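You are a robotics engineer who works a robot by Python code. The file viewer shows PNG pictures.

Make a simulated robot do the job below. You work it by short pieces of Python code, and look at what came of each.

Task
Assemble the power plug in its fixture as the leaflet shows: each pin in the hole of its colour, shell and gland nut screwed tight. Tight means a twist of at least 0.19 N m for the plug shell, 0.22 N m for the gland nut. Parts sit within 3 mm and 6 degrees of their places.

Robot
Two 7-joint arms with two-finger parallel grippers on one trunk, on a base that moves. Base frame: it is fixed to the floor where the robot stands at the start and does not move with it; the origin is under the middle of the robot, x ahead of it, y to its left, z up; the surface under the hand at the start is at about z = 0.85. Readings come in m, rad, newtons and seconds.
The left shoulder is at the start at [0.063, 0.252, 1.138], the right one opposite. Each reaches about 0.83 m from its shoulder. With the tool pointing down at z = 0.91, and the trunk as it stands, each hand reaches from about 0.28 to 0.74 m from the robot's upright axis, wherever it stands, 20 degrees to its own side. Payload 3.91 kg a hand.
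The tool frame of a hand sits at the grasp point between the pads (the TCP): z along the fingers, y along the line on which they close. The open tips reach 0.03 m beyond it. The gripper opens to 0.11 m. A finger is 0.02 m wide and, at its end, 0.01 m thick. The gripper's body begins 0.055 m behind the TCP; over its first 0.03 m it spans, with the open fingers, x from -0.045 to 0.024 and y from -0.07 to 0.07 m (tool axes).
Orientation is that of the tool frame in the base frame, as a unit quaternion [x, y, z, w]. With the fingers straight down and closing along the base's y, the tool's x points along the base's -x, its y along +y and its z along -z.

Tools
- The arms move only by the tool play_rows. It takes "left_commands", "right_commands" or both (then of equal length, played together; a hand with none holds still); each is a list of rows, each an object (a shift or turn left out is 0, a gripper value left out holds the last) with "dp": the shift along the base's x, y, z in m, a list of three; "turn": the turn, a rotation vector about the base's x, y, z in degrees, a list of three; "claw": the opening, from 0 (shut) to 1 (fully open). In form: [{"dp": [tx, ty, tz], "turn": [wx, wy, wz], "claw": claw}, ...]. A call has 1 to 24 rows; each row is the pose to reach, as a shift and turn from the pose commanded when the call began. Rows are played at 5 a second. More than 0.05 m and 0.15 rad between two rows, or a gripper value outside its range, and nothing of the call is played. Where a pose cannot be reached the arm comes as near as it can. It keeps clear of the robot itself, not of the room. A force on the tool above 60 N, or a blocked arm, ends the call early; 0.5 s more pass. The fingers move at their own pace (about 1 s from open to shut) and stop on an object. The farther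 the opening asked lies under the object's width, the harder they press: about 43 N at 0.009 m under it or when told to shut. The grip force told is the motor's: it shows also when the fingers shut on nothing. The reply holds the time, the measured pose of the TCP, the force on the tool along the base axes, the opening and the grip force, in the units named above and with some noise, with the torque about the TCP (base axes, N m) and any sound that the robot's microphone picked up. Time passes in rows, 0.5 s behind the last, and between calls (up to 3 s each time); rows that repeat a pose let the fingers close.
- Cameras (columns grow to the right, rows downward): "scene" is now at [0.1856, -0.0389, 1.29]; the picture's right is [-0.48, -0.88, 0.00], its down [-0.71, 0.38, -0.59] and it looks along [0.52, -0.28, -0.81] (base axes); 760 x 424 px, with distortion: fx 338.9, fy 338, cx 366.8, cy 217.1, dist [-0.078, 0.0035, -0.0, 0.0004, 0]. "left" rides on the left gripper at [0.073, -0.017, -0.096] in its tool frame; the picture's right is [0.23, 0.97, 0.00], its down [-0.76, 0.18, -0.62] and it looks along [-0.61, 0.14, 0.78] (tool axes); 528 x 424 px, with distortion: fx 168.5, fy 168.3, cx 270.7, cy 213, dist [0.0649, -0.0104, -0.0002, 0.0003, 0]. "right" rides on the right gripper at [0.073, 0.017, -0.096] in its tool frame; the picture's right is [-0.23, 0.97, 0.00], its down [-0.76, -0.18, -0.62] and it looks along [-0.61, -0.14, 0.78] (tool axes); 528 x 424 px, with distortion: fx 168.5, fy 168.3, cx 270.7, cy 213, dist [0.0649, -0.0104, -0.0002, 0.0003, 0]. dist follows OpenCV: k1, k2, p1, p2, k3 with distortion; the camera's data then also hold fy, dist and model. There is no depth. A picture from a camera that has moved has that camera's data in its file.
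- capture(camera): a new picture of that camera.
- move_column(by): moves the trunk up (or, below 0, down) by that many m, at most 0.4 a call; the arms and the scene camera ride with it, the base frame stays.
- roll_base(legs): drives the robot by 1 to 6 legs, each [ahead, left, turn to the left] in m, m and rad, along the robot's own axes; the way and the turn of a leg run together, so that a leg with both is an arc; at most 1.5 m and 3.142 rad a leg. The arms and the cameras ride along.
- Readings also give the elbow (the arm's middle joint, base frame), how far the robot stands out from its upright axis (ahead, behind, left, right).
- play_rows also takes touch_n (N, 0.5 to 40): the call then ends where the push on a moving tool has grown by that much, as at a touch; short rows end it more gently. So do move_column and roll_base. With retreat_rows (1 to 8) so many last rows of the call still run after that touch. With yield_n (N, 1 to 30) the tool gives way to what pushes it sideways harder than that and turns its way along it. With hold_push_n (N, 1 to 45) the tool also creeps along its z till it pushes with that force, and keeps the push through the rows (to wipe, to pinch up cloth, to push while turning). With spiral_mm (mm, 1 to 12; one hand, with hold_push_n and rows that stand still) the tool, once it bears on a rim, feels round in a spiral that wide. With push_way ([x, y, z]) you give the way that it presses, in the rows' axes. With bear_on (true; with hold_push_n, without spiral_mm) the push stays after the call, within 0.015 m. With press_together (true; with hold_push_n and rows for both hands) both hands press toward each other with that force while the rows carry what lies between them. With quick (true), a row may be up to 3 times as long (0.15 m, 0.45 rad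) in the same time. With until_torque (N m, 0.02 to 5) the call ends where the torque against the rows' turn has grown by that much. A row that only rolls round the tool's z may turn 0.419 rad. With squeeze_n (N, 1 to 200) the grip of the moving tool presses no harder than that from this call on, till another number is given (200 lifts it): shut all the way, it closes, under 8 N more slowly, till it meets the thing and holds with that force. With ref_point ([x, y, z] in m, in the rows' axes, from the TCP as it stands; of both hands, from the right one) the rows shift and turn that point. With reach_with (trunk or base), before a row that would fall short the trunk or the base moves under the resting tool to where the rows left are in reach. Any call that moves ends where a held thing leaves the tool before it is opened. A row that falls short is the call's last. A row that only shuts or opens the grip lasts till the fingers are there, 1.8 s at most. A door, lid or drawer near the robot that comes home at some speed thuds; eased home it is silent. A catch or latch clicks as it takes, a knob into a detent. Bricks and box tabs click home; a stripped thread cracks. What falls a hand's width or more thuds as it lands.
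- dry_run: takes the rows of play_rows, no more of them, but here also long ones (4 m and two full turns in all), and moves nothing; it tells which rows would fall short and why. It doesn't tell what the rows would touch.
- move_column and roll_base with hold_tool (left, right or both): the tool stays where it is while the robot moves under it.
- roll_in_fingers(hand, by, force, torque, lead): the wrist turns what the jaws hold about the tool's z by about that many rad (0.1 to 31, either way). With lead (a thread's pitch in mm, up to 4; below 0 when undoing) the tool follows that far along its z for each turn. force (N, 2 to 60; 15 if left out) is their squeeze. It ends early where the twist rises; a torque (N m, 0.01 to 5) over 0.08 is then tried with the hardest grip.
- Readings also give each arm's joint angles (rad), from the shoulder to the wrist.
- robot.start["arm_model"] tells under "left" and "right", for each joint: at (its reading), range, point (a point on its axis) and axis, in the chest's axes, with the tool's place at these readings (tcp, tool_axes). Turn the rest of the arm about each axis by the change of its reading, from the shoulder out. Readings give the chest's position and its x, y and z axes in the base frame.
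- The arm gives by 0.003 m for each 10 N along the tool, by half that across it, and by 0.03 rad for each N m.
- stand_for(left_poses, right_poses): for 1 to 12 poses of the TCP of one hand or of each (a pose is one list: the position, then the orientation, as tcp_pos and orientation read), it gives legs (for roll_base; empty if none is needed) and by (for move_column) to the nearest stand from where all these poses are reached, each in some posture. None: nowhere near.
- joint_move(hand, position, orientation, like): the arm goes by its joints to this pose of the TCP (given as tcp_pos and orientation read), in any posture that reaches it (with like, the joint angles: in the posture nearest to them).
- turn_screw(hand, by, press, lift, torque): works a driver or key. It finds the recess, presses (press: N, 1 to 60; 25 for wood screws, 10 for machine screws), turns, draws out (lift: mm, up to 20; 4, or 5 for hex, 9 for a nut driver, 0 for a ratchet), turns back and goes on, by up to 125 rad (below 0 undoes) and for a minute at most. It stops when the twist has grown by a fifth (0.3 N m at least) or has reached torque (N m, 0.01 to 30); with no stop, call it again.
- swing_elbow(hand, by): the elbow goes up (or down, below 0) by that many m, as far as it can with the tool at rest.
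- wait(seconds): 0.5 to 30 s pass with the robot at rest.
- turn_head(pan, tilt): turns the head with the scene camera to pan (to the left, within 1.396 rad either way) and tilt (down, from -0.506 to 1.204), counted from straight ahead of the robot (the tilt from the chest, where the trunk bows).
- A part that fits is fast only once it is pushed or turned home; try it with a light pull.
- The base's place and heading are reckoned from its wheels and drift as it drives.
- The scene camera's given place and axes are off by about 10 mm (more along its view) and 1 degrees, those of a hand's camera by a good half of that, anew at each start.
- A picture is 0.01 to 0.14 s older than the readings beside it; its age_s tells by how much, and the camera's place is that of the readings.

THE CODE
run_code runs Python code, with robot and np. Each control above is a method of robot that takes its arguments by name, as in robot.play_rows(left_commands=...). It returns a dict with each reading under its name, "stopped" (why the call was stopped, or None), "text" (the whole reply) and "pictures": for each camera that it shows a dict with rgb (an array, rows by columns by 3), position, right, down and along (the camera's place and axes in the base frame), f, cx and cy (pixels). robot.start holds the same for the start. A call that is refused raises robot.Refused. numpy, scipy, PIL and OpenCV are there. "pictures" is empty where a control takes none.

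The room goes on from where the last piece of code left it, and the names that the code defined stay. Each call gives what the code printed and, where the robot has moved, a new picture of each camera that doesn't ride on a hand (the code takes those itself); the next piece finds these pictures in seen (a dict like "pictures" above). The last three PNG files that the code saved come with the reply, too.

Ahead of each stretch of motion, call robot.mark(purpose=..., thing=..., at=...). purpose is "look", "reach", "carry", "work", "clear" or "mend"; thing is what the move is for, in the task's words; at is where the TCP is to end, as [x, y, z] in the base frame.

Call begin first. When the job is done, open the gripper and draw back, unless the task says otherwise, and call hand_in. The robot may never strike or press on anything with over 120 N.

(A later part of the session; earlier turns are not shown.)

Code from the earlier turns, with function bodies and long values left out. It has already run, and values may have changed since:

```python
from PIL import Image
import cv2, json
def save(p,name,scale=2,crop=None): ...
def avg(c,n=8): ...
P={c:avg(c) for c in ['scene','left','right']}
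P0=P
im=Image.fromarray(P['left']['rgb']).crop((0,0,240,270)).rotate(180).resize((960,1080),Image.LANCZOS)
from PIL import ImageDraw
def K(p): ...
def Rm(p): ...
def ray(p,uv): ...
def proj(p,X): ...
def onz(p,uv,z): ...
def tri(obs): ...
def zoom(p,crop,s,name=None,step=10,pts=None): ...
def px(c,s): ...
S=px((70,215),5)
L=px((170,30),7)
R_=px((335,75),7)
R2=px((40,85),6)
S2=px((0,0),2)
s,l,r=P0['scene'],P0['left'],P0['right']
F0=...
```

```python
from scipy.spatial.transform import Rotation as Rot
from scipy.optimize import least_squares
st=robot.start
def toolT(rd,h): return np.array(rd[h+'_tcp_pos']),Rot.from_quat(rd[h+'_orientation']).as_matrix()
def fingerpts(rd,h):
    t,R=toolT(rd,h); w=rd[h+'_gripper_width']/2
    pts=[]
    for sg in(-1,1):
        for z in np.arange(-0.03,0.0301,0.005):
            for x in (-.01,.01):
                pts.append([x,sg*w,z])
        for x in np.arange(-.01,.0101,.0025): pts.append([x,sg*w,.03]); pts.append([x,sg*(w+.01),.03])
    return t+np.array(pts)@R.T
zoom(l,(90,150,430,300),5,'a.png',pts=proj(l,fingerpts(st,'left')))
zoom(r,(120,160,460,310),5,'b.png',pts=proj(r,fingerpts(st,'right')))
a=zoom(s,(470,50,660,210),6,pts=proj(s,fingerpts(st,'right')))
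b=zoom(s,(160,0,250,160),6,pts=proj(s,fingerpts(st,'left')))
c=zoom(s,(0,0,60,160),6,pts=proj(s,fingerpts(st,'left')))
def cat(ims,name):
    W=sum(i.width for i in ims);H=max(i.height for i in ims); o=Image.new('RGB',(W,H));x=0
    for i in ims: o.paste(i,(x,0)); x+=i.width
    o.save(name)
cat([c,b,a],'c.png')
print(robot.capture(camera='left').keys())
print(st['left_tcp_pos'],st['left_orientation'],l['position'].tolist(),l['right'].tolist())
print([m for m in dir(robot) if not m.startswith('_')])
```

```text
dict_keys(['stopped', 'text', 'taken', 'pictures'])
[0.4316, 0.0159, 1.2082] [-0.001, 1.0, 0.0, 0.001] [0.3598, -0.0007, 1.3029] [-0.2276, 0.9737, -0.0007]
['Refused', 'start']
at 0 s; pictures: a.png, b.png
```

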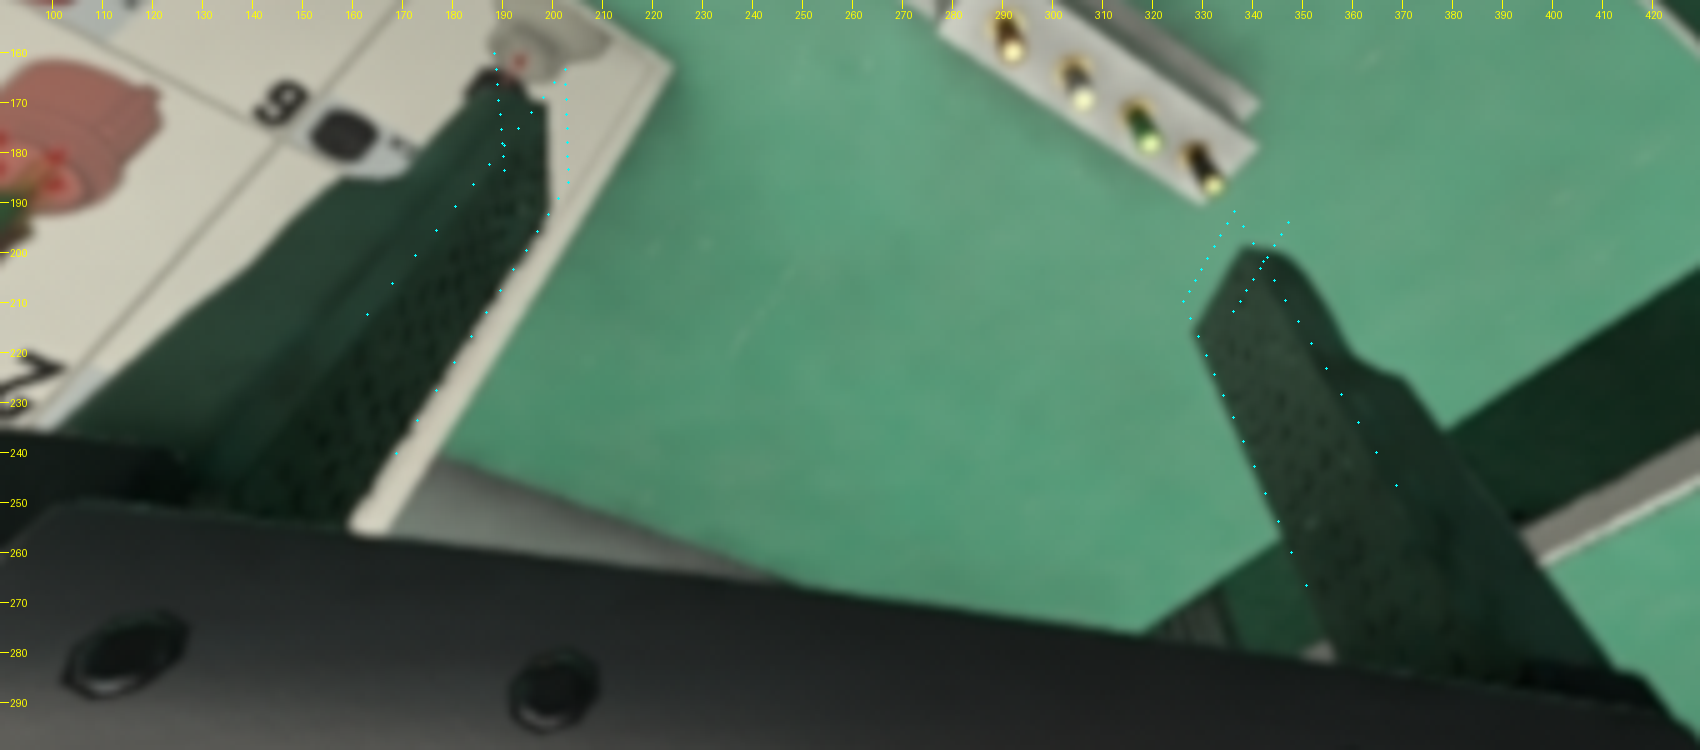

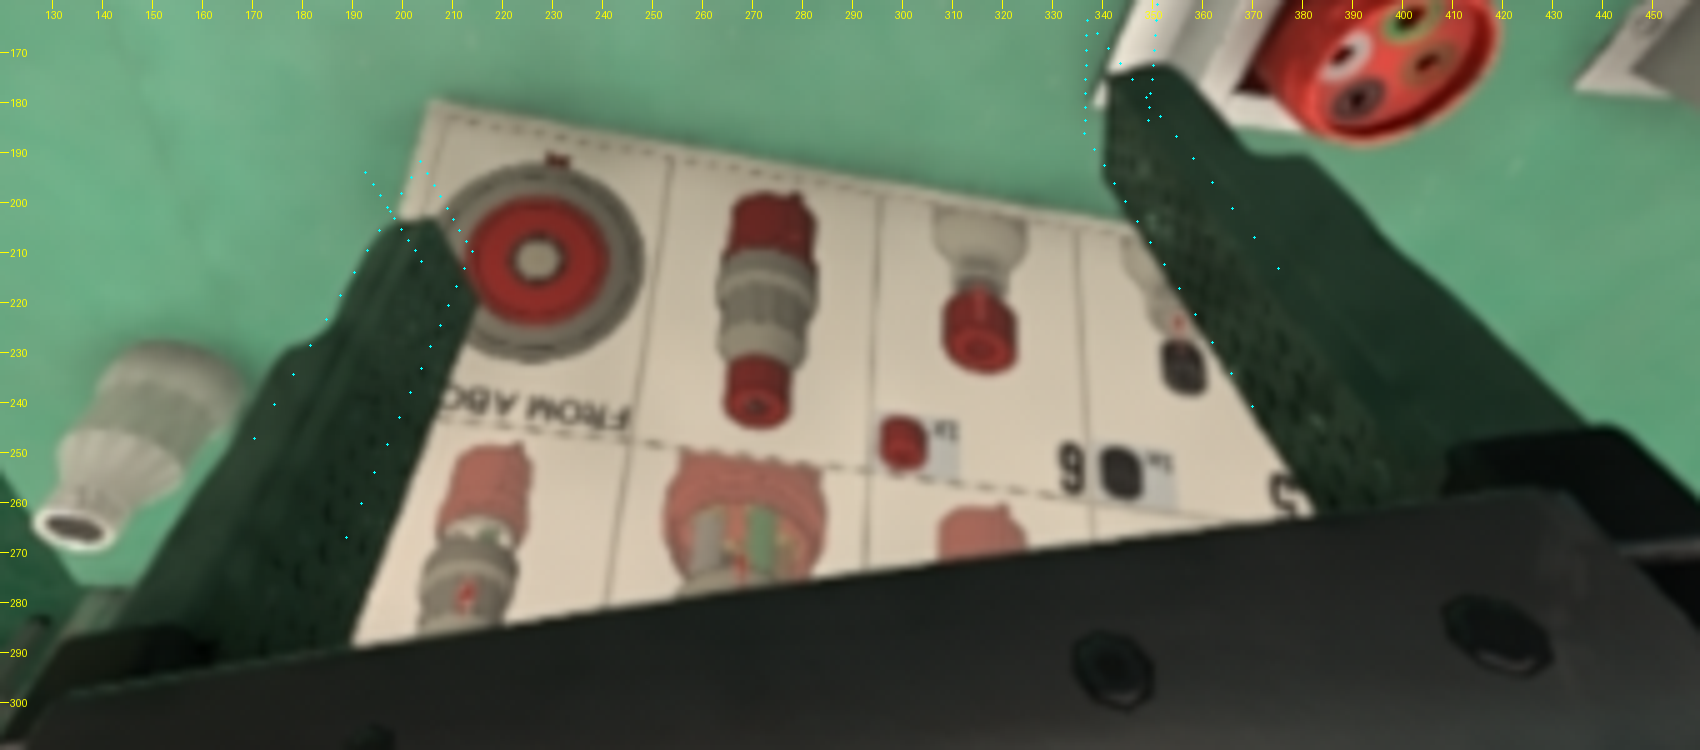

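View /workdir/runs/start0/c.png

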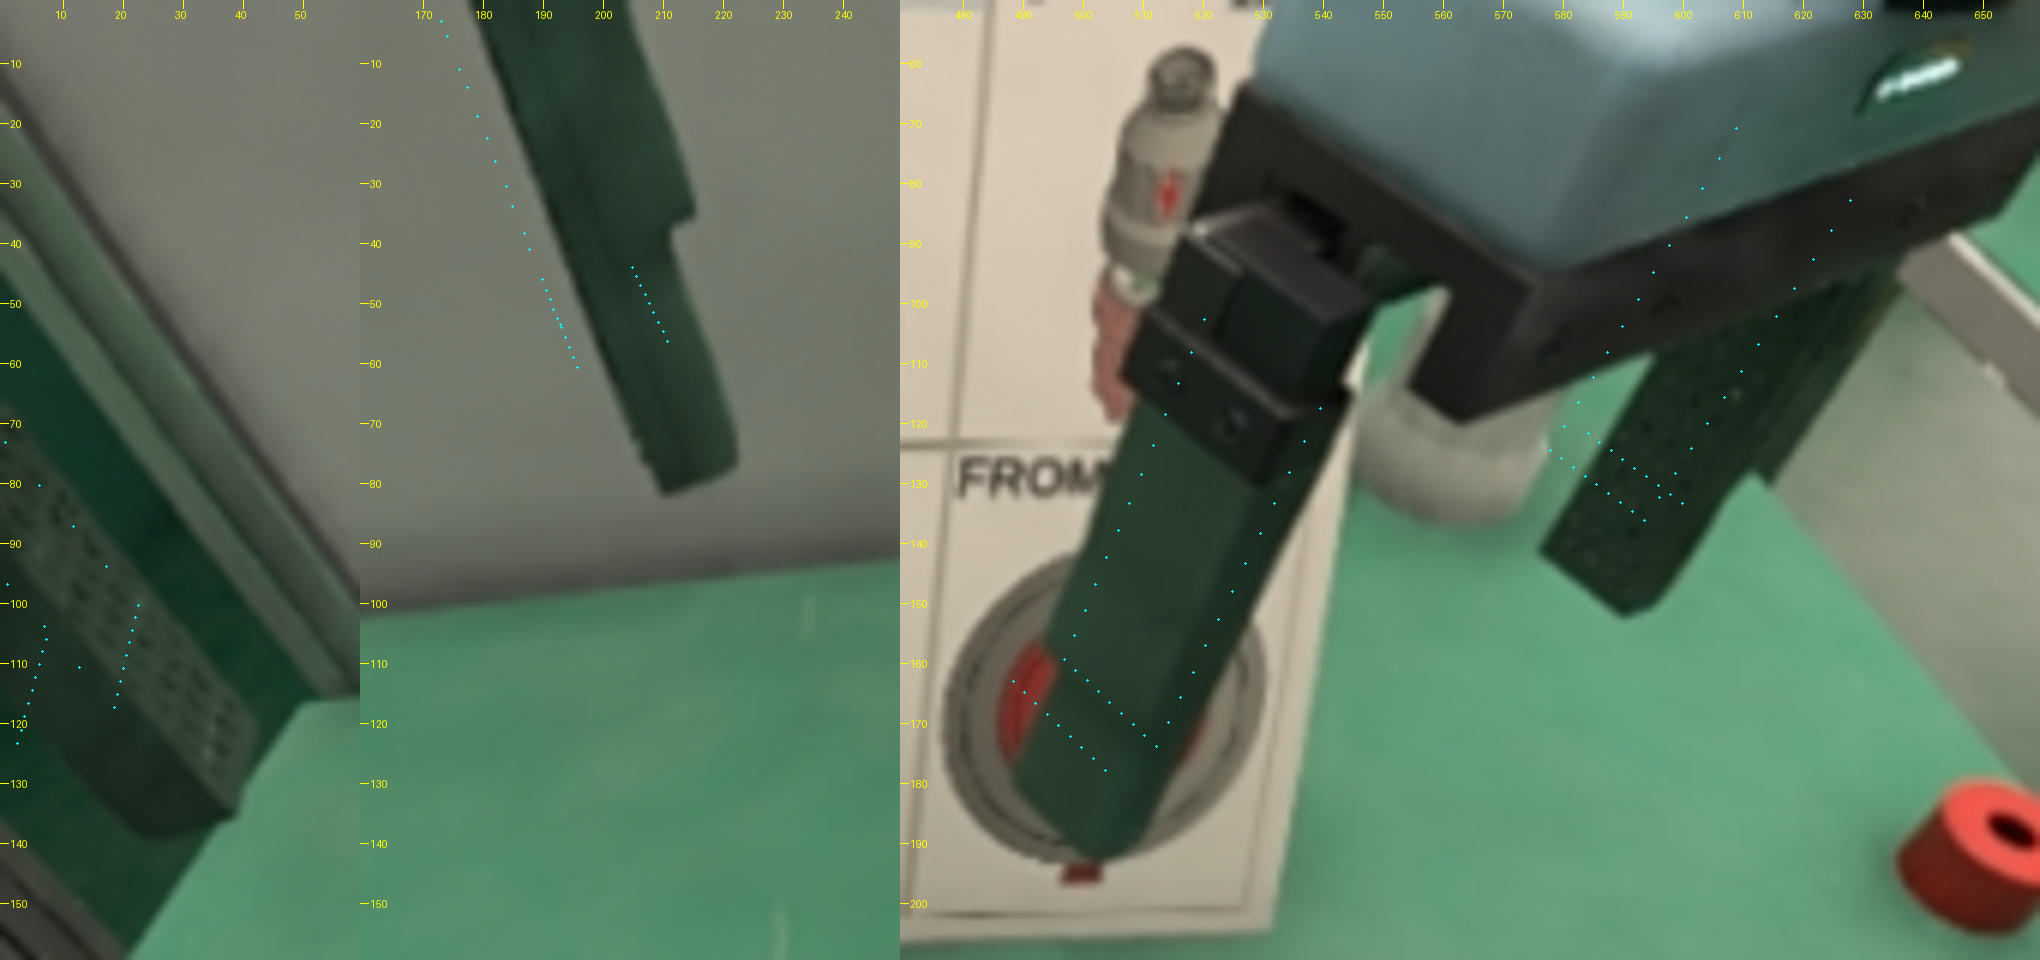

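```python
for i in range(3):
    q=robot.capture(camera='left')['pictures']['left']; print(q['position'],q['along'])
OBS=[]  # (pic, cam, name, uv, sigma)
TOBS=[] # (pic, cam, toolpose(t,R), halfwidth, sg, featname, uv, sigma)
s['cam']='scene';l['cam']='left';r['cam']='right'
for k,v in F0.items():
    if k in('leafTL',): continue
    for p,uv in v: OBS.append((p,k,np.array(uv),0.4 if not k.startswith('leaf') else .8))
def add(p,k,uv,sg=.4): OBS.append((p,k,np.array(uv,float),sg))
add(s,'c_nl',S(1063,498),.6);add(l,'c_nl',L(641,450),.6);add(r,'c_nl',R_(674,407),.6)
add(s,'c_nr',S(1532,443),.6);add(l,'c_nr',L(203,88),.6);add(r,'c_nr',R_(186,358),.6)
add(s,'c_fl',S(1064,162),.6);add(l,'c_fl',L(480,780),.6)
add(s,'c_fr',S(1480,116),.6);add(l,'c_fr',L(90,524),.6)
add(s,'rk_tn',S(683,343),.6);add(l,'rk_tn',L(822,774),.6);add(r,'rk_tn',R_(1065,640),.6)
add(s,'rk_tf',S(701,213),.6);add(l,'rk_tf',L(750,885),.6);add(r,'rk_tf',R_(928,779),.6)
add(s,'rk_ln',S(58,408),.6);add(l,'rk_ln',L(1205,1046),.6)
add(s,'rk_bn',S(803,451),.6);add(l,'rk_bn',L(791,676),.6);add(r,'rk_bn',R_(858,524),.6)
add(s,'rk_bf',S(823,268),.6);add(l,'rk_bf',L(695,835),.6);add(r,'rk_bf',R_(695,720),.6)
FP={'in+':[.01,0,.03],'in-':[-.01,0,.03],'out+':[.01,.009,.03],'out-':[-.01,.009,.03]}
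def addt(p,rd,h,sg,f,uv,sig=.8): TOBS.append((p,toolT(rd,h),rd[h+'_gripper_width']/2,sg,f,np.array(uv,float),sig))
A=px((470-150,50),6);B=px((160-60,0),6);C=px((0,0),6);D=px((90,150),5);E=px((120,160),5)
addt(s,st,'right',-1,'in-',A(1539,551),1.2);addt(s,st,'right',-1,'in+',A(1622,619),1.2);addt(s,st,'right',-1,'out+',A(1657,606),1.5)
addt(s,st,'right',1,'out-',A(1012,785),1.5);addt(s,st,'right',1,'out+',A(1098,862),1.5);addt(s,st,'right',1,'in+',A(1137,846),1.5)
addt(s,st,'left',-1,'in+',B(663,498),1.2);addt(s,st,'left',-1,'out+',B(741,467),1.5)
addt(s,st,'left',1,'in+',C(238,818),1.5);addt(s,st,'left',1,'in-',C(258,728),2)
addt(l,st,'left',-1,'in+',D(547,100));addt(l,st,'left',-1,'in-',D(550,212));addt(l,st,'left',1,'in+',D(1241,245));addt(l,st,'left',1,'in-',D(1190,332));addt(l,st,'left',1,'out+',D(1290,254),1.2)
addt(r,st,'right',-1,'in+',E(436,216));addt(r,st,'right',-1,'in-',E(481,303));addt(r,st,'right',1,'in+',E(1105,74));addt(r,st,'right',1,'in-',E(1102,178));addt(r,st,'right',1,'out+',E(1167,62),1.2);addt(r,st,'right',-1,'out+',E(388,222),1.2)
CAMS=['scene','left','right']
CAL={c:np.zeros(7) for c in CAMS}
PTS={}
ZPRI={}
def cor(p,cal=None):
    c=(cal or CAL)[p['cam']]; R=Rm(p); q=dict(p)
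    q['position']=np.array(p['position'])+R@c[:3]; R2=R@Rot.from_rotvec(c[3:6]).as_matrix()
    q['right'],q['down'],q['along']=R2.T; q['f']=p['f']*(1+c[6]); q['fy']=p['fy']*(1+c[6]); q['R']=R2
    return q
def fproj(q,X):
    x=(X-q['position'])@q['R']; a=x[...,0]/x[...,2]; b=x[...,1]/x[...,2]; r2=a*a+b*b; k1,k2,p1,p2,k3=q['dist']
    d=1+k1*r2+k2*r2*r2+k3*r2**3
    return np.stack([q['f']*(a*d+2*p1*a*b+p2*(r2+2*a*a))+q['cx'],q['fy']*(b*d+p1*(r2+2*b*b)+2*p2*a*b)+q['cy']],-1)
FG=np.zeros(4) # half-width, dz, thickness, dy
def fpt(f,w,sg,g):
    x,y,z=FP[f]; return np.array([x+np.sign(x)*g[0],sg*(w+g[3]+y+(g[2] if y else 0)),z+g[1]])
def BA(verbose=True,fs=.002):
    global FG
    cnt={}
    for o in OBS: cnt[o[1]]=cnt.get(o[1],0)+1
    names=[k for k in cnt if cnt[k]>=2]
    for k in names:
        if k not in PTS: PTS[k]=tri([(cor(o[0]),o[2]) for o in OBS if o[1]==k])[0]
    pics={id(o[0]):o[0] for o in OBS+TOBS}
    ix={k:i for i,k in enumerate(names)}
    grp={i:[o for o in OBS if id(o[0])==i and o[1] in ix] for i in pics}
    G={i:(np.array([ix[o[1]] for o in g],int),np.array([o[2] for o in g]).reshape(-1,2),np.array([o[3] for o in g])) for i,g in grp.items()}
    x0=np.concatenate([CAL[c] for c in CAMS]+[FG]+[PTS[k] for k in names])
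    sig=np.concatenate([[.008,.008,.014,.014,.014,.014,fs],[.004,.004,.007,.008,.008,.008,fs]*2,[.001,.0007,.002,.0004]])
    def res(x):
        cal={c:x[7*i:7*i+7] for i,c in enumerate(CAMS)}; g=x[21:25]; X=x[25:].reshape(-1,3)
        Q={i:cor(p,cal) for i,p in pics.items()}
        out=[x[:25]/sig]
        for i,(ii,uv,sg) in G.items():
            if len(ii): out.append(((fproj(Q[i],X[ii])-uv)/sg[:,None]).ravel())
        for p,(t,R),w,sg,f,uv,sgm in TOBS: out.append((fproj(Q[id(p)],t+R@fpt(f,w,sg,g))-uv)/sgm)
        for fn in CONS: out.append(np.atleast_1d(fn(lambda k:X[ix[k]])))
        return np.concatenate(out)
    so=least_squares(res,x0,x_scale=.001,loss='soft_l1',f_scale=2)
    x=so.x; cov=np.linalg.pinv(so.jac.T@so.jac); sd=np.sqrt(np.diag(cov))
    for i,c in enumerate(CAMS): CAL[c]=x[7*i:7*i+7]; print(c,(CAL[c]*1000).round(1),(sd[7*i:7*i+7]*1000).round(1))
    FG=x[21:25]; print('FG',(FG*1000).round(2),'rms',np.sqrt(np.mean(so.fun**2)))
    for k in names:
        PTS[k]=x[25+3*ix[k]:28+3*ix[k]]
        if verbose: print(k,PTS[k].round(4),(sd[25+3*ix[k]:28+3*ix[k]]*1000).round(1),[float(np.linalg.norm(fproj(cor(o[0]),PTS[k])-o[2]).round(1)) for o in OBS if o[1]==k])
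    if verbose: print([ (o[0]['cam'][0],(fproj(cor(o[0]),o[1][0]+o[1][1]@fpt(o[4],o[2],o[3],FG))-o[5]).round(1).tolist()) for o in TOBS])
COL=['black','green','grey','brown']
CONS=[lambda X:np.diff([X('h_'+c)[2] for c in COL])/.0002, lambda X:np.diff([X('p_'+c)[2] for c in COL])/.0004,
      lambda X:np.diff([X('s_'+c)[2] for c in ['nl','nr','fl','fr']])/.0002, lambda X:np.diff([X('c_'+c)[2] for c in ['nl','nr','fl','fr']])/.0003,
      lambda X:np.diff([X(c)[2] for c in ['rk_tn','rk_tf','rk_ln']])/.0003,lambda X:(X('leafBL')[2]-X('leafBR')[2])/.001]
np.set_printoptions(suppress=True,linewidth=160)
BA()
```

```text
[ 3.5980e-01 -7.0000e-04  1.3029e+00] [ 0.6083  0.1417 -0.781 ]
[ 3.5980e-01 -7.0000e-04  1.3029e+00] [ 0.6083  0.1417 -0.781 ]
[ 3.5980e-01 -7.0000e-04  1.3029e+00] [ 0.6083  0.1417 -0.781 ]
scene [ -2.2  -8.5 -11.3  11.9  -2.2 -10.3   0.2] [1.2 1.7 1.  5.6 3.  2.4 1.9]
left [ 0.5 -4.   4.1 10.7  1.8  2.3  0. ] [0.7 0.9 1.1 4.9 4.  2.4 1.9]
right [-3.6 -8.5 -0.6 -1.3  6.2 11.   0. ] [0.7 1.  1.1 5.6 3.8 2.8 2. ]
FG [-0.36 -0.15 -0.03  0.46] rms 0.41855164267255346
h_black [ 0.4339 -0.0997  0.9107] [1.4 0.7 2. ] [0.1, 0.1, 0.2]
h_brown [ 0.4243 -0.0793  0.9108] [1.4 0.7 2. ] [0.2, 0.1, 0.3]
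h_grey [ 0.4134 -0.1089  0.9108] [1.4 0.7 2. ] [0.2, 0.1, 0.3]
h_green [ 0.4044 -0.0889  0.9107] [1.4 0.7 2. ] [0.3, 0.5, 0.5]
p_black [0.5229 0.1906 0.9346] [2.4 1.9 2.7] [0.1, 0.2]
p_green [0.509  0.1529 0.9346] [2.3 1.7 2.7] [0.1, 0.2]
p_grey [0.4953 0.1148 0.9347] [2.2 1.4 2.7] [0.1, 0.2]
p_brown [0.4817 0.0767 0.9347] [2.  1.2 2.7] [0.3, 0.2, 0.2]
s_nr [ 0.3585 -0.1313  0.8542] [1.5 0.8 2.6] [0.2, 0.2, 0.1]
s_nl [ 0.3962 -0.0268  0.8542] [1.7 0.9 2.6] [0.1, 0.1, 0.1]
s_fr [ 0.4418 -0.1617  0.8542] [1.8 1.1 2.6] [0.2, 0.2]
s_fl [ 0.4789 -0.0571  0.8542] [2.1 1.  2.6] [0.3, 0.4]
s_rack [0.4698 0.0452 0.8495] [2.2 1.3 3.3] [0.2, 0.2, 0.1]
seal [ 0.2986 -0.1363  0.8646] [1.4 0.7 2.4] [0.2, 0.2]
nut [ 0.2849 -0.6832  0.8744] [ 3.1 19.3 13.8] [0.1, 0.1]
leafBL [ 0.5576 -0.0811  0.8522] [4.3 1.6 5.8] [0.2, 0.2]
leafBR [ 0.3759 -0.4645  0.8523] [2.8 4.6 5.8] [0.2, 0.3]
c_nl [ 0.3899 -0.0137  0.8523] [1.8 1.  2.7] [0.3, 0.2, 0.2]
c_nr [ 0.3445 -0.1368  0.8523] [1.5 0.9 2.7] [0.1, 0.2, 0.1]
c_fl [ 0.494  -0.0513  0.8523] [2.3 1.2 2.8] [0.2, 0.2]
c_fr [ 0.4488 -0.1752  0.8523] [2.  1.3 2.8] [0.1, 0.2]
rk_tn [0.4539 0.0594 0.9006] [2.  1.3 2.9] [0.2, 0.3, 0.1]
rk_tf [0.4918 0.0461 0.9006] [2.2 1.2 2.9] [0.1, 0.2, 0.0]
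rk_ln [0.5125 0.221  0.9006] [2.6 2.3 2.9] [0.2, 0.5]
rk_bn [0.4385 0.048  0.8487] [2.1 1.4 3.5] [0.1, 0.1, 0.1]
rk_bf [0.4954 0.0276 0.8478] [2.5 1.4 3.6] [0.4, 0.5, 0.3]
[('s', [-0.4, 0.2]), ('s', [0.2, 0.3]), ('s', [-0.1, -0.1]), ('s', [0.2, -0.9]), ('s', [-0.1, 0.4]), ('s', [0.9, -0.3]), ('s', [-0.2, -0.3]), ('s', [-0.4, 1.2]), ('s', [-0.1, -0.2]), ('s', [-0.5, -1.8]), ('l', [-0.1, 0.2]), ('l', [0.1, -0.1]), ('l', [-0.2, -0.3]), ('l', [-0.0, -0.1]), ('l', [0.1, -0.1]), ('r', [-0.2, 0.0]), ('r', [0.6, -0.9]), ('r', [-0.1, 0.1]), ('r', [-0.1, 0.1]), ('r', [0.1, -0.3]), ('r', [-0.4, 0.8])]
at 0 s; pictures: none, as the robot has not moved
```

```python
def circ(c,rad,z=None,n=40):
    a=np.linspace(0,2*np.pi,n,endpoint=False); z=c[2] if z is None else z
    return np.stack([c[0]+rad*np.cos(a),c[1]+rad*np.sin(a),z+0*a],1)
sc,lc,rc=cor(s),cor(l),cor(r)
CEN=np.mean([PTS['h_'+c] for c in COL],0); print(CEN)
pts=np.vstack([circ(CEN,.0275,CEN[2]+.007),circ(CEN,.0245,CEN[2]+.007),circ(CEN,.030,CEN[2]-.006)]+[circ(PTS['h_'+c],.003,n=12) for c in COL]+[circ(PTS['p_'+c],.0055,n=16) for c in COL]+[circ(PTS['p_'+c],.007,.9006,n=16) for c in COL])
zoom(s,(70,220,390,325),6,'a.png',pts=fproj(sc,pts))
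cat([zoom(r,(350,130,430,200),10,pts=fproj(rc,pts)),zoom(l,(185,70,245,130),11,pts=fproj(lc,pts))],'b.png')
zt=.845
print('disc holes',[onz(rc,R2(*u),zt+.01).round(4) for u in [(306,142),(408,200),(399,269),(302,215)]])
print('disc rim',[onz(rc,R2(*u),zt+.01).round(4) for u in [(232,140),(290,96),(468,260),(415,308)]])
print('nut',onz(rc,R2(177,490),zt+.025),[onz(rc,R2(*u),zt+.025).round(4) for u in [(86,452),(122,418),(268,525),(230,553)]])
print('shell',[onz(rc,R2(570,1084),z).round(3) for z in (.93,.94,.95,.96)],onz(rc,R2(690,858),zt),onz(sc,A(1465,524),zt))
print('leaf top', [onz(sc,S2(531,22),z).round(3) for z in (1.05,1.1,1.15)], [onz(lc,S2(322,520),z).round(3) for z in (1.0,1.05,1.1,1.15)])
```

```text
[ 0.41902752 -0.09421427  0.91075319]
disc holes [array([ 0.2142, -0.5809,  0.855 ]), array([ 0.2313, -0.5663,  0.855 ]), array([ 0.2457, -0.5836,  0.855 ]), array([ 0.2286, -0.5976,  0.855 ])]
disc rim [array([ 0.21  , -0.5993,  0.855 ]), array([ 0.2048, -0.5756,  0.855 ]), array([ 0.2476, -0.5627,  0.855 ]), array([ 0.2556, -0.588 ,  0.855 ])]
nut [ 0.2854825  -0.68862847  0.87      ] [array([ 0.2699, -0.7025,  0.87  ]), array([ 0.2636, -0.6823,  0.87  ]), array([ 0.3011, -0.673 ,  0.87  ]), array([ 0.3068, -0.6932,  0.87  ])]
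shell [array([ 0.525, -0.707,  0.93 ]), array([ 0.514, -0.691,  0.94 ]), array([ 0.503, -0.675,  0.95 ]), array([ 0.493, -0.66 ,  0.96 ])] [ 0.48220109 -0.67116171  0.845     ] [ 0.48339713 -0.67273185  0.845     ]
leaf top [array([ 0.862, -0.182,  1.05 ]), array([ 0.729, -0.154,  1.1  ]), array([ 0.596, -0.125,  1.15 ])] [array([ 0.812, -0.206,  1.   ]), array([ 0.736, -0.171,  1.05 ]), array([ 0.66 , -0.137,  1.1  ]), array([ 0.584, -0.102,  1.15 ])]
at 0 s; pictures: a.png, b.png
```

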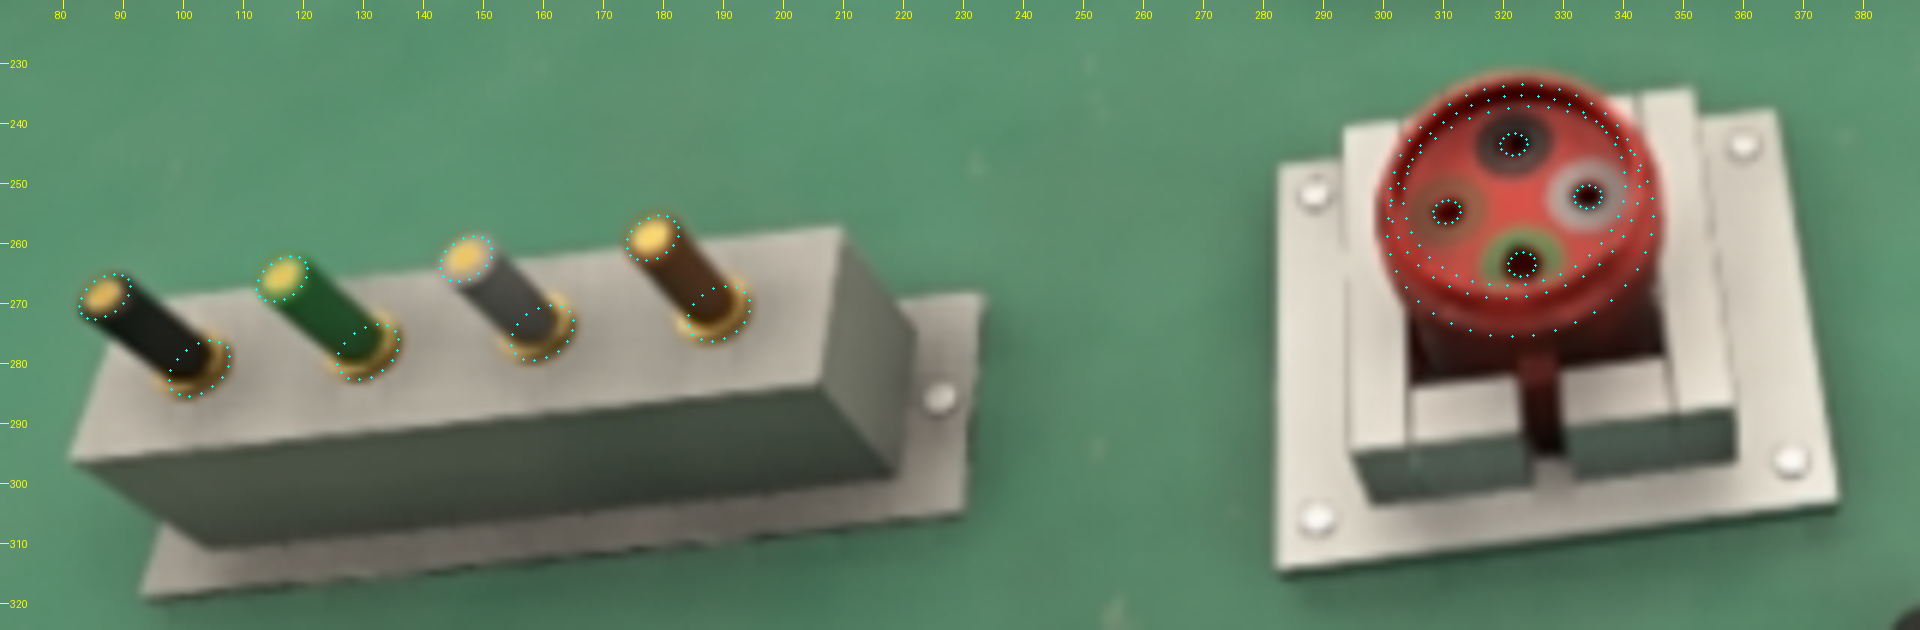

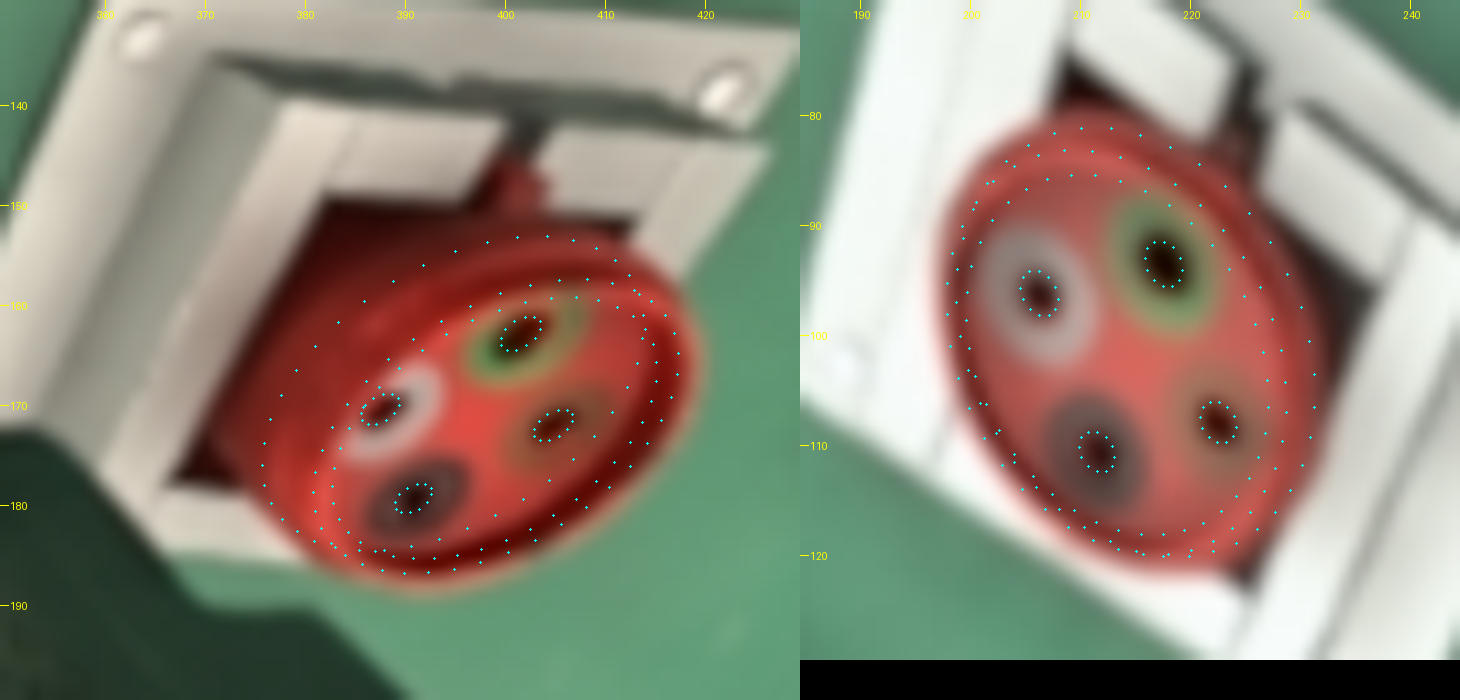

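```python
from scipy.interpolate import PchipInterpolator
from scipy.spatial.transform import Slerp
R0=Rot.from_quat([0,1,0,0])
def Ry(yaw): return Rot.from_euler('z',yaw,degrees=True)*R0
CMD={h:[np.array(st[h+'_tcp_pos']),R0,1.0] for h in('left','right')}
LAST=st
def mkrows(h,poses):
    p0,r0,c0=CMD[h]; rows=[]
    for p,rr,c in poses:
        d={'dp':[float(x) for x in np.array(p)-p0],'turn':[float(x) for x in (rr*r0.inv()).as_rotvec(degrees=True)]}
        if c is not None: d['claw']=float(c)
        rows.append(d)
    return rows
def path(h,wps,rot=None,claw=None,vmax=.04,blend=.03,rspan=(0,1),cspan=(0,1),n=None,wmax=.12):
    p0,r0,c0=CMD[h]; W=[np.array(p0)]+[np.array(w,float) for w in wps]
    pts=[W[0]]
    for i in range(1,len(W)-1):
        a,b=W[i]-W[i-1],W[i+1]-W[i]; bl=blend[i-1] if np.ndim(blend) else blend
        A_=W[i]-a*min(.5 if i>1 else .95,bl/np.linalg.norm(a)); B_=W[i]+b*min(.5 if i<len(W)-2 else .95,bl/np.linalg.norm(b))
        for t in np.linspace(0,1,15): pts.append((1-t)**2*A_+2*t*(1-t)*W[i]+t*t*B_)
    pts.append(W[-1]); pts=np.array(pts)
    sl=np.r_[0,np.cumsum(np.linalg.norm(np.diff(pts,axis=0),axis=1)+1e-9)]
    rot=r0 if rot is None else rot; rv=(rot*r0.inv()).as_rotvec()
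    if n is None: n=int(np.ceil(max(sl[-1]*1.35/vmax,np.linalg.norm(rv)*1.35/wmax/(rspan[1]-rspan[0]),3)))
    n=min(n,24)
    tt=np.linspace(0,1,400); v=np.clip(np.minimum(tt,1-tt)/.25,0,1); ss=np.cumsum(v); ss=(ss-ss[0])/(ss[-1]-ss[0])
    out=[]
    for k in range(1,n+1):
        u=np.interp(k/n,tt,ss); p=np.array([np.interp(u*sl[-1],sl,pts[:,j]) for j in range(3)])
        ur=np.clip((u-rspan[0])/(rspan[1]-rspan[0]),0,1); uc=np.clip((u-cspan[0])/(cspan[1]-cspan[0]),0,1)
        out.append((p,Rot.from_rotvec(rv*ur)*r0,None if claw is None else c0+(claw-c0)*uc))
    return out
def brief(rd,h):
    print('t',rd['clock'],'stop',rd['stopped'],'pos',rd[h+'_tcp_pos'],'rot',(Rot.from_quat(rd[h+'_orientation'])*R0.inv()).as_euler('zyx',degrees=True).round(2),'F',rd[h+'_ft_force'],'T',rd[h+'_wrist_torque'],'w',rd[h+'_gripper_width'],rd[h+'_finger_force'])
    for ln in rd['text'].split('\n'):
        if ln.split(':')[0] not in st: print('   |',ln)
def play(h,poses,**kw):
    global LAST
    rd=robot.play_rows(**{h+'_commands':mkrows(h,poses)},**kw); LAST=rd
    cs=[c for _,_,c in poses if c is not None]
    if rd['stopped'] or 'hold_push_n' in kw or 'yield_n' in kw:
        CMD[h]=[np.array(rd[h+'_tcp_pos']),Rot.from_quat(rd[h+'_orientation']),cs[-1] if cs else CMD[h][2]]
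    else: CMD[h]=[np.array(poses[-1][0]),poses[-1][1],cs[-1] if cs else CMD[h][2]]
    brief(rd,h); return rd
def dry(h,poses):
    o=robot.dry_run(**{h+'_commands':mkrows(h,poses)}); print(o['text']); return o
Z=np.array([0,0,1.])
Y=Ry(-20)
dry('left',[(PTS['p_brown']+.05*Z,Y,None),(PTS['p_brown']+.012*Z,Y,None),(PTS['p_brown']+.1*Z,Y,None),(PTS['h_grey']+.12*Z,Y,None),(PTS['h_grey']+.045*Z,Y,None),(PTS['h_grey']+.1*Z,Y,None),(PTS['p_black']+.06*Z,Y,None),(PTS['p_black']+.012*Z,Y,None)])
for yaw in (-60,-30,0):
    dry('right',[([.23,-.582,1.0],Ry(yaw),None),([.23,-.582,.877],Ry(yaw),None),([.25,-.5,1.05],Ry(yaw),None),(CEN+.1*Z,Ry(0),None),(CEN+.04*Z,Ry(0),None),([.3,-.5,1.1],Ry(yaw),None),([.5,-.7,1.05],Ry(yaw),None),([.5,-.7,.92],Ry(yaw),None)])
```

```text
every row is in reach
right hand would fall short: row 4, 5 (row 4: joint 2 at its end (1 is at the shoulder); short by 0.014 m and 0.035 rad; another posture of the arm reaches the last pose; with reach_with the robot looks for a place from which the rows are in reach)
right hand would fall short: row 4, 5 (row 4: joint 2 at its end (1 is at the shoulder); short by 0.014 m and 0.017 rad; another posture of the arm reaches the last pose; with reach_with the robot looks for a place from which the rows are in reach)
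every row is in reach
at 0 s; pictures: scene
```

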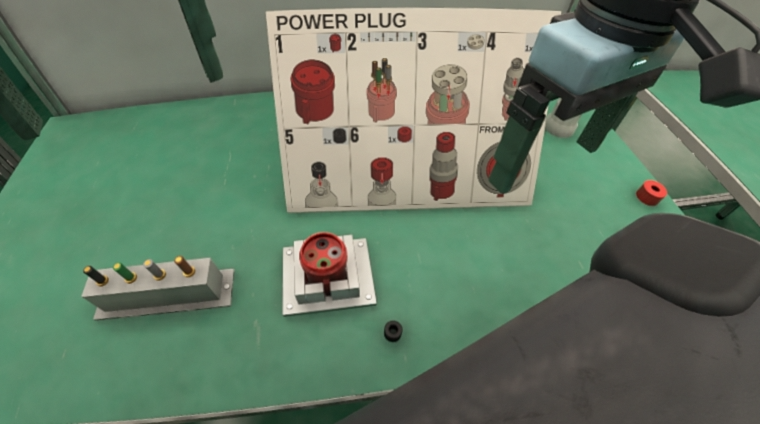

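```python
def shot(rd=None,cams=CAMS,n=6):
    out={}
    for c in cams:
        p=avg(c,n); p['cam']=c; p['rd']=rd or LAST; out[c]=p
    return out
tg=PTS['p_brown']+.047*Z
robot.mark(purpose='reach',thing='brown pin',at=(PTS['p_brown']+.012*Z).tolist())
rd=play('left',path('left',[tg+.06*Z,tg],Y,.26,blend=.06,rspan=(0,.85),cspan=(0,.8)))
P1=shot(); rd1=rd
print(tg, rd['text'])
for c in CAMS: print(c,P1[c]['position'],P1[c]['along'])
allp=np.array(list(PTS.values()))
zoom(P1['left'],(0,0,528,300),3,'a.png',step=20,pts=fproj(cor(P1['left']),allp))
zoom(P1['scene'],(40,100,420,340),4,'b.png',step=20,pts=fproj(cor(P1['scene']),np.vstack([allp,fingerpts(rd,'left')])))
```

```text
t 2.2 stop None pos [0.4815, 0.0763, 0.9805] rot [-19.92   0.11   0.02] F [-0.8, -0.5, 0.3] T [-0.02, 0.01, -0.03] w 0.0287 0.1
   | left joints allow a turn about the tool's z of: [3.84, -2.094]
[0.48171135 0.07670817 0.98169377] clock: 2.2
left_tcp_pos: [0.4815, 0.0763, 0.9805]
left_orientation: [0.173, 0.985, 0.0, -0.001]
left_ft_force: [-0.8, -0.5, 0.3]
left_wrist_torque: [-0.02, 0.01, -0.03]
left_gripper_width: 0.0287
left_finger_force: 0.1
left_joint angles: [2.124, 0.438, -1.587, 1.758, 1.655, -1.58, 0.969]
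left_elbow: [0.3745, 0.3651, 1.1637]
right_tcp_pos: [0.3117, -0.2998, 1.1084]
right_orientation: [0.001, 1.0, 0.0, 0.0]
right_ft_force: [0.3, -0.6, 0.8]
right_wrist_torque: [0.02, -0.01, -0.03]
right_gripper_width: 0.11
right_finger_force: 0.0
right_joint angles: [0.438, 2.196, 0.414, 2.363, 2.262, -1.363, 0.862]
right_elbow: [0.0968, -0.5151, 1.3445]
left joints allow a turn about the tool's z of: [3.84, -2.094]
trunk travel left (down, up): [-0.402, 0.113]
robot x, y, heading: [0.0029, -0.0045, 0.001]
stands out: [0.529, 0.29, 0.425, 0.594]
chest position: [0.0452, 0.0005, 1.1463]
chest axes: [[0.8941, 0.0, -0.4479], [0.0, 1.0, 0.0], [0.4479, 0.0, 0.8941]]
head pan, tilt: [-0.496, 0.942]
scene [ 0.1854 -0.0389  1.2905] [ 0.5175 -0.2794 -0.8088]
left [0.4086 0.0853 1.076 ] [ 0.6178 -0.0721 -0.7831]
right [ 0.2402 -0.2817  1.2028] [ 0.609  -0.1429 -0.7802]
at 2 s; pictures: scene, a.png, b.png
```

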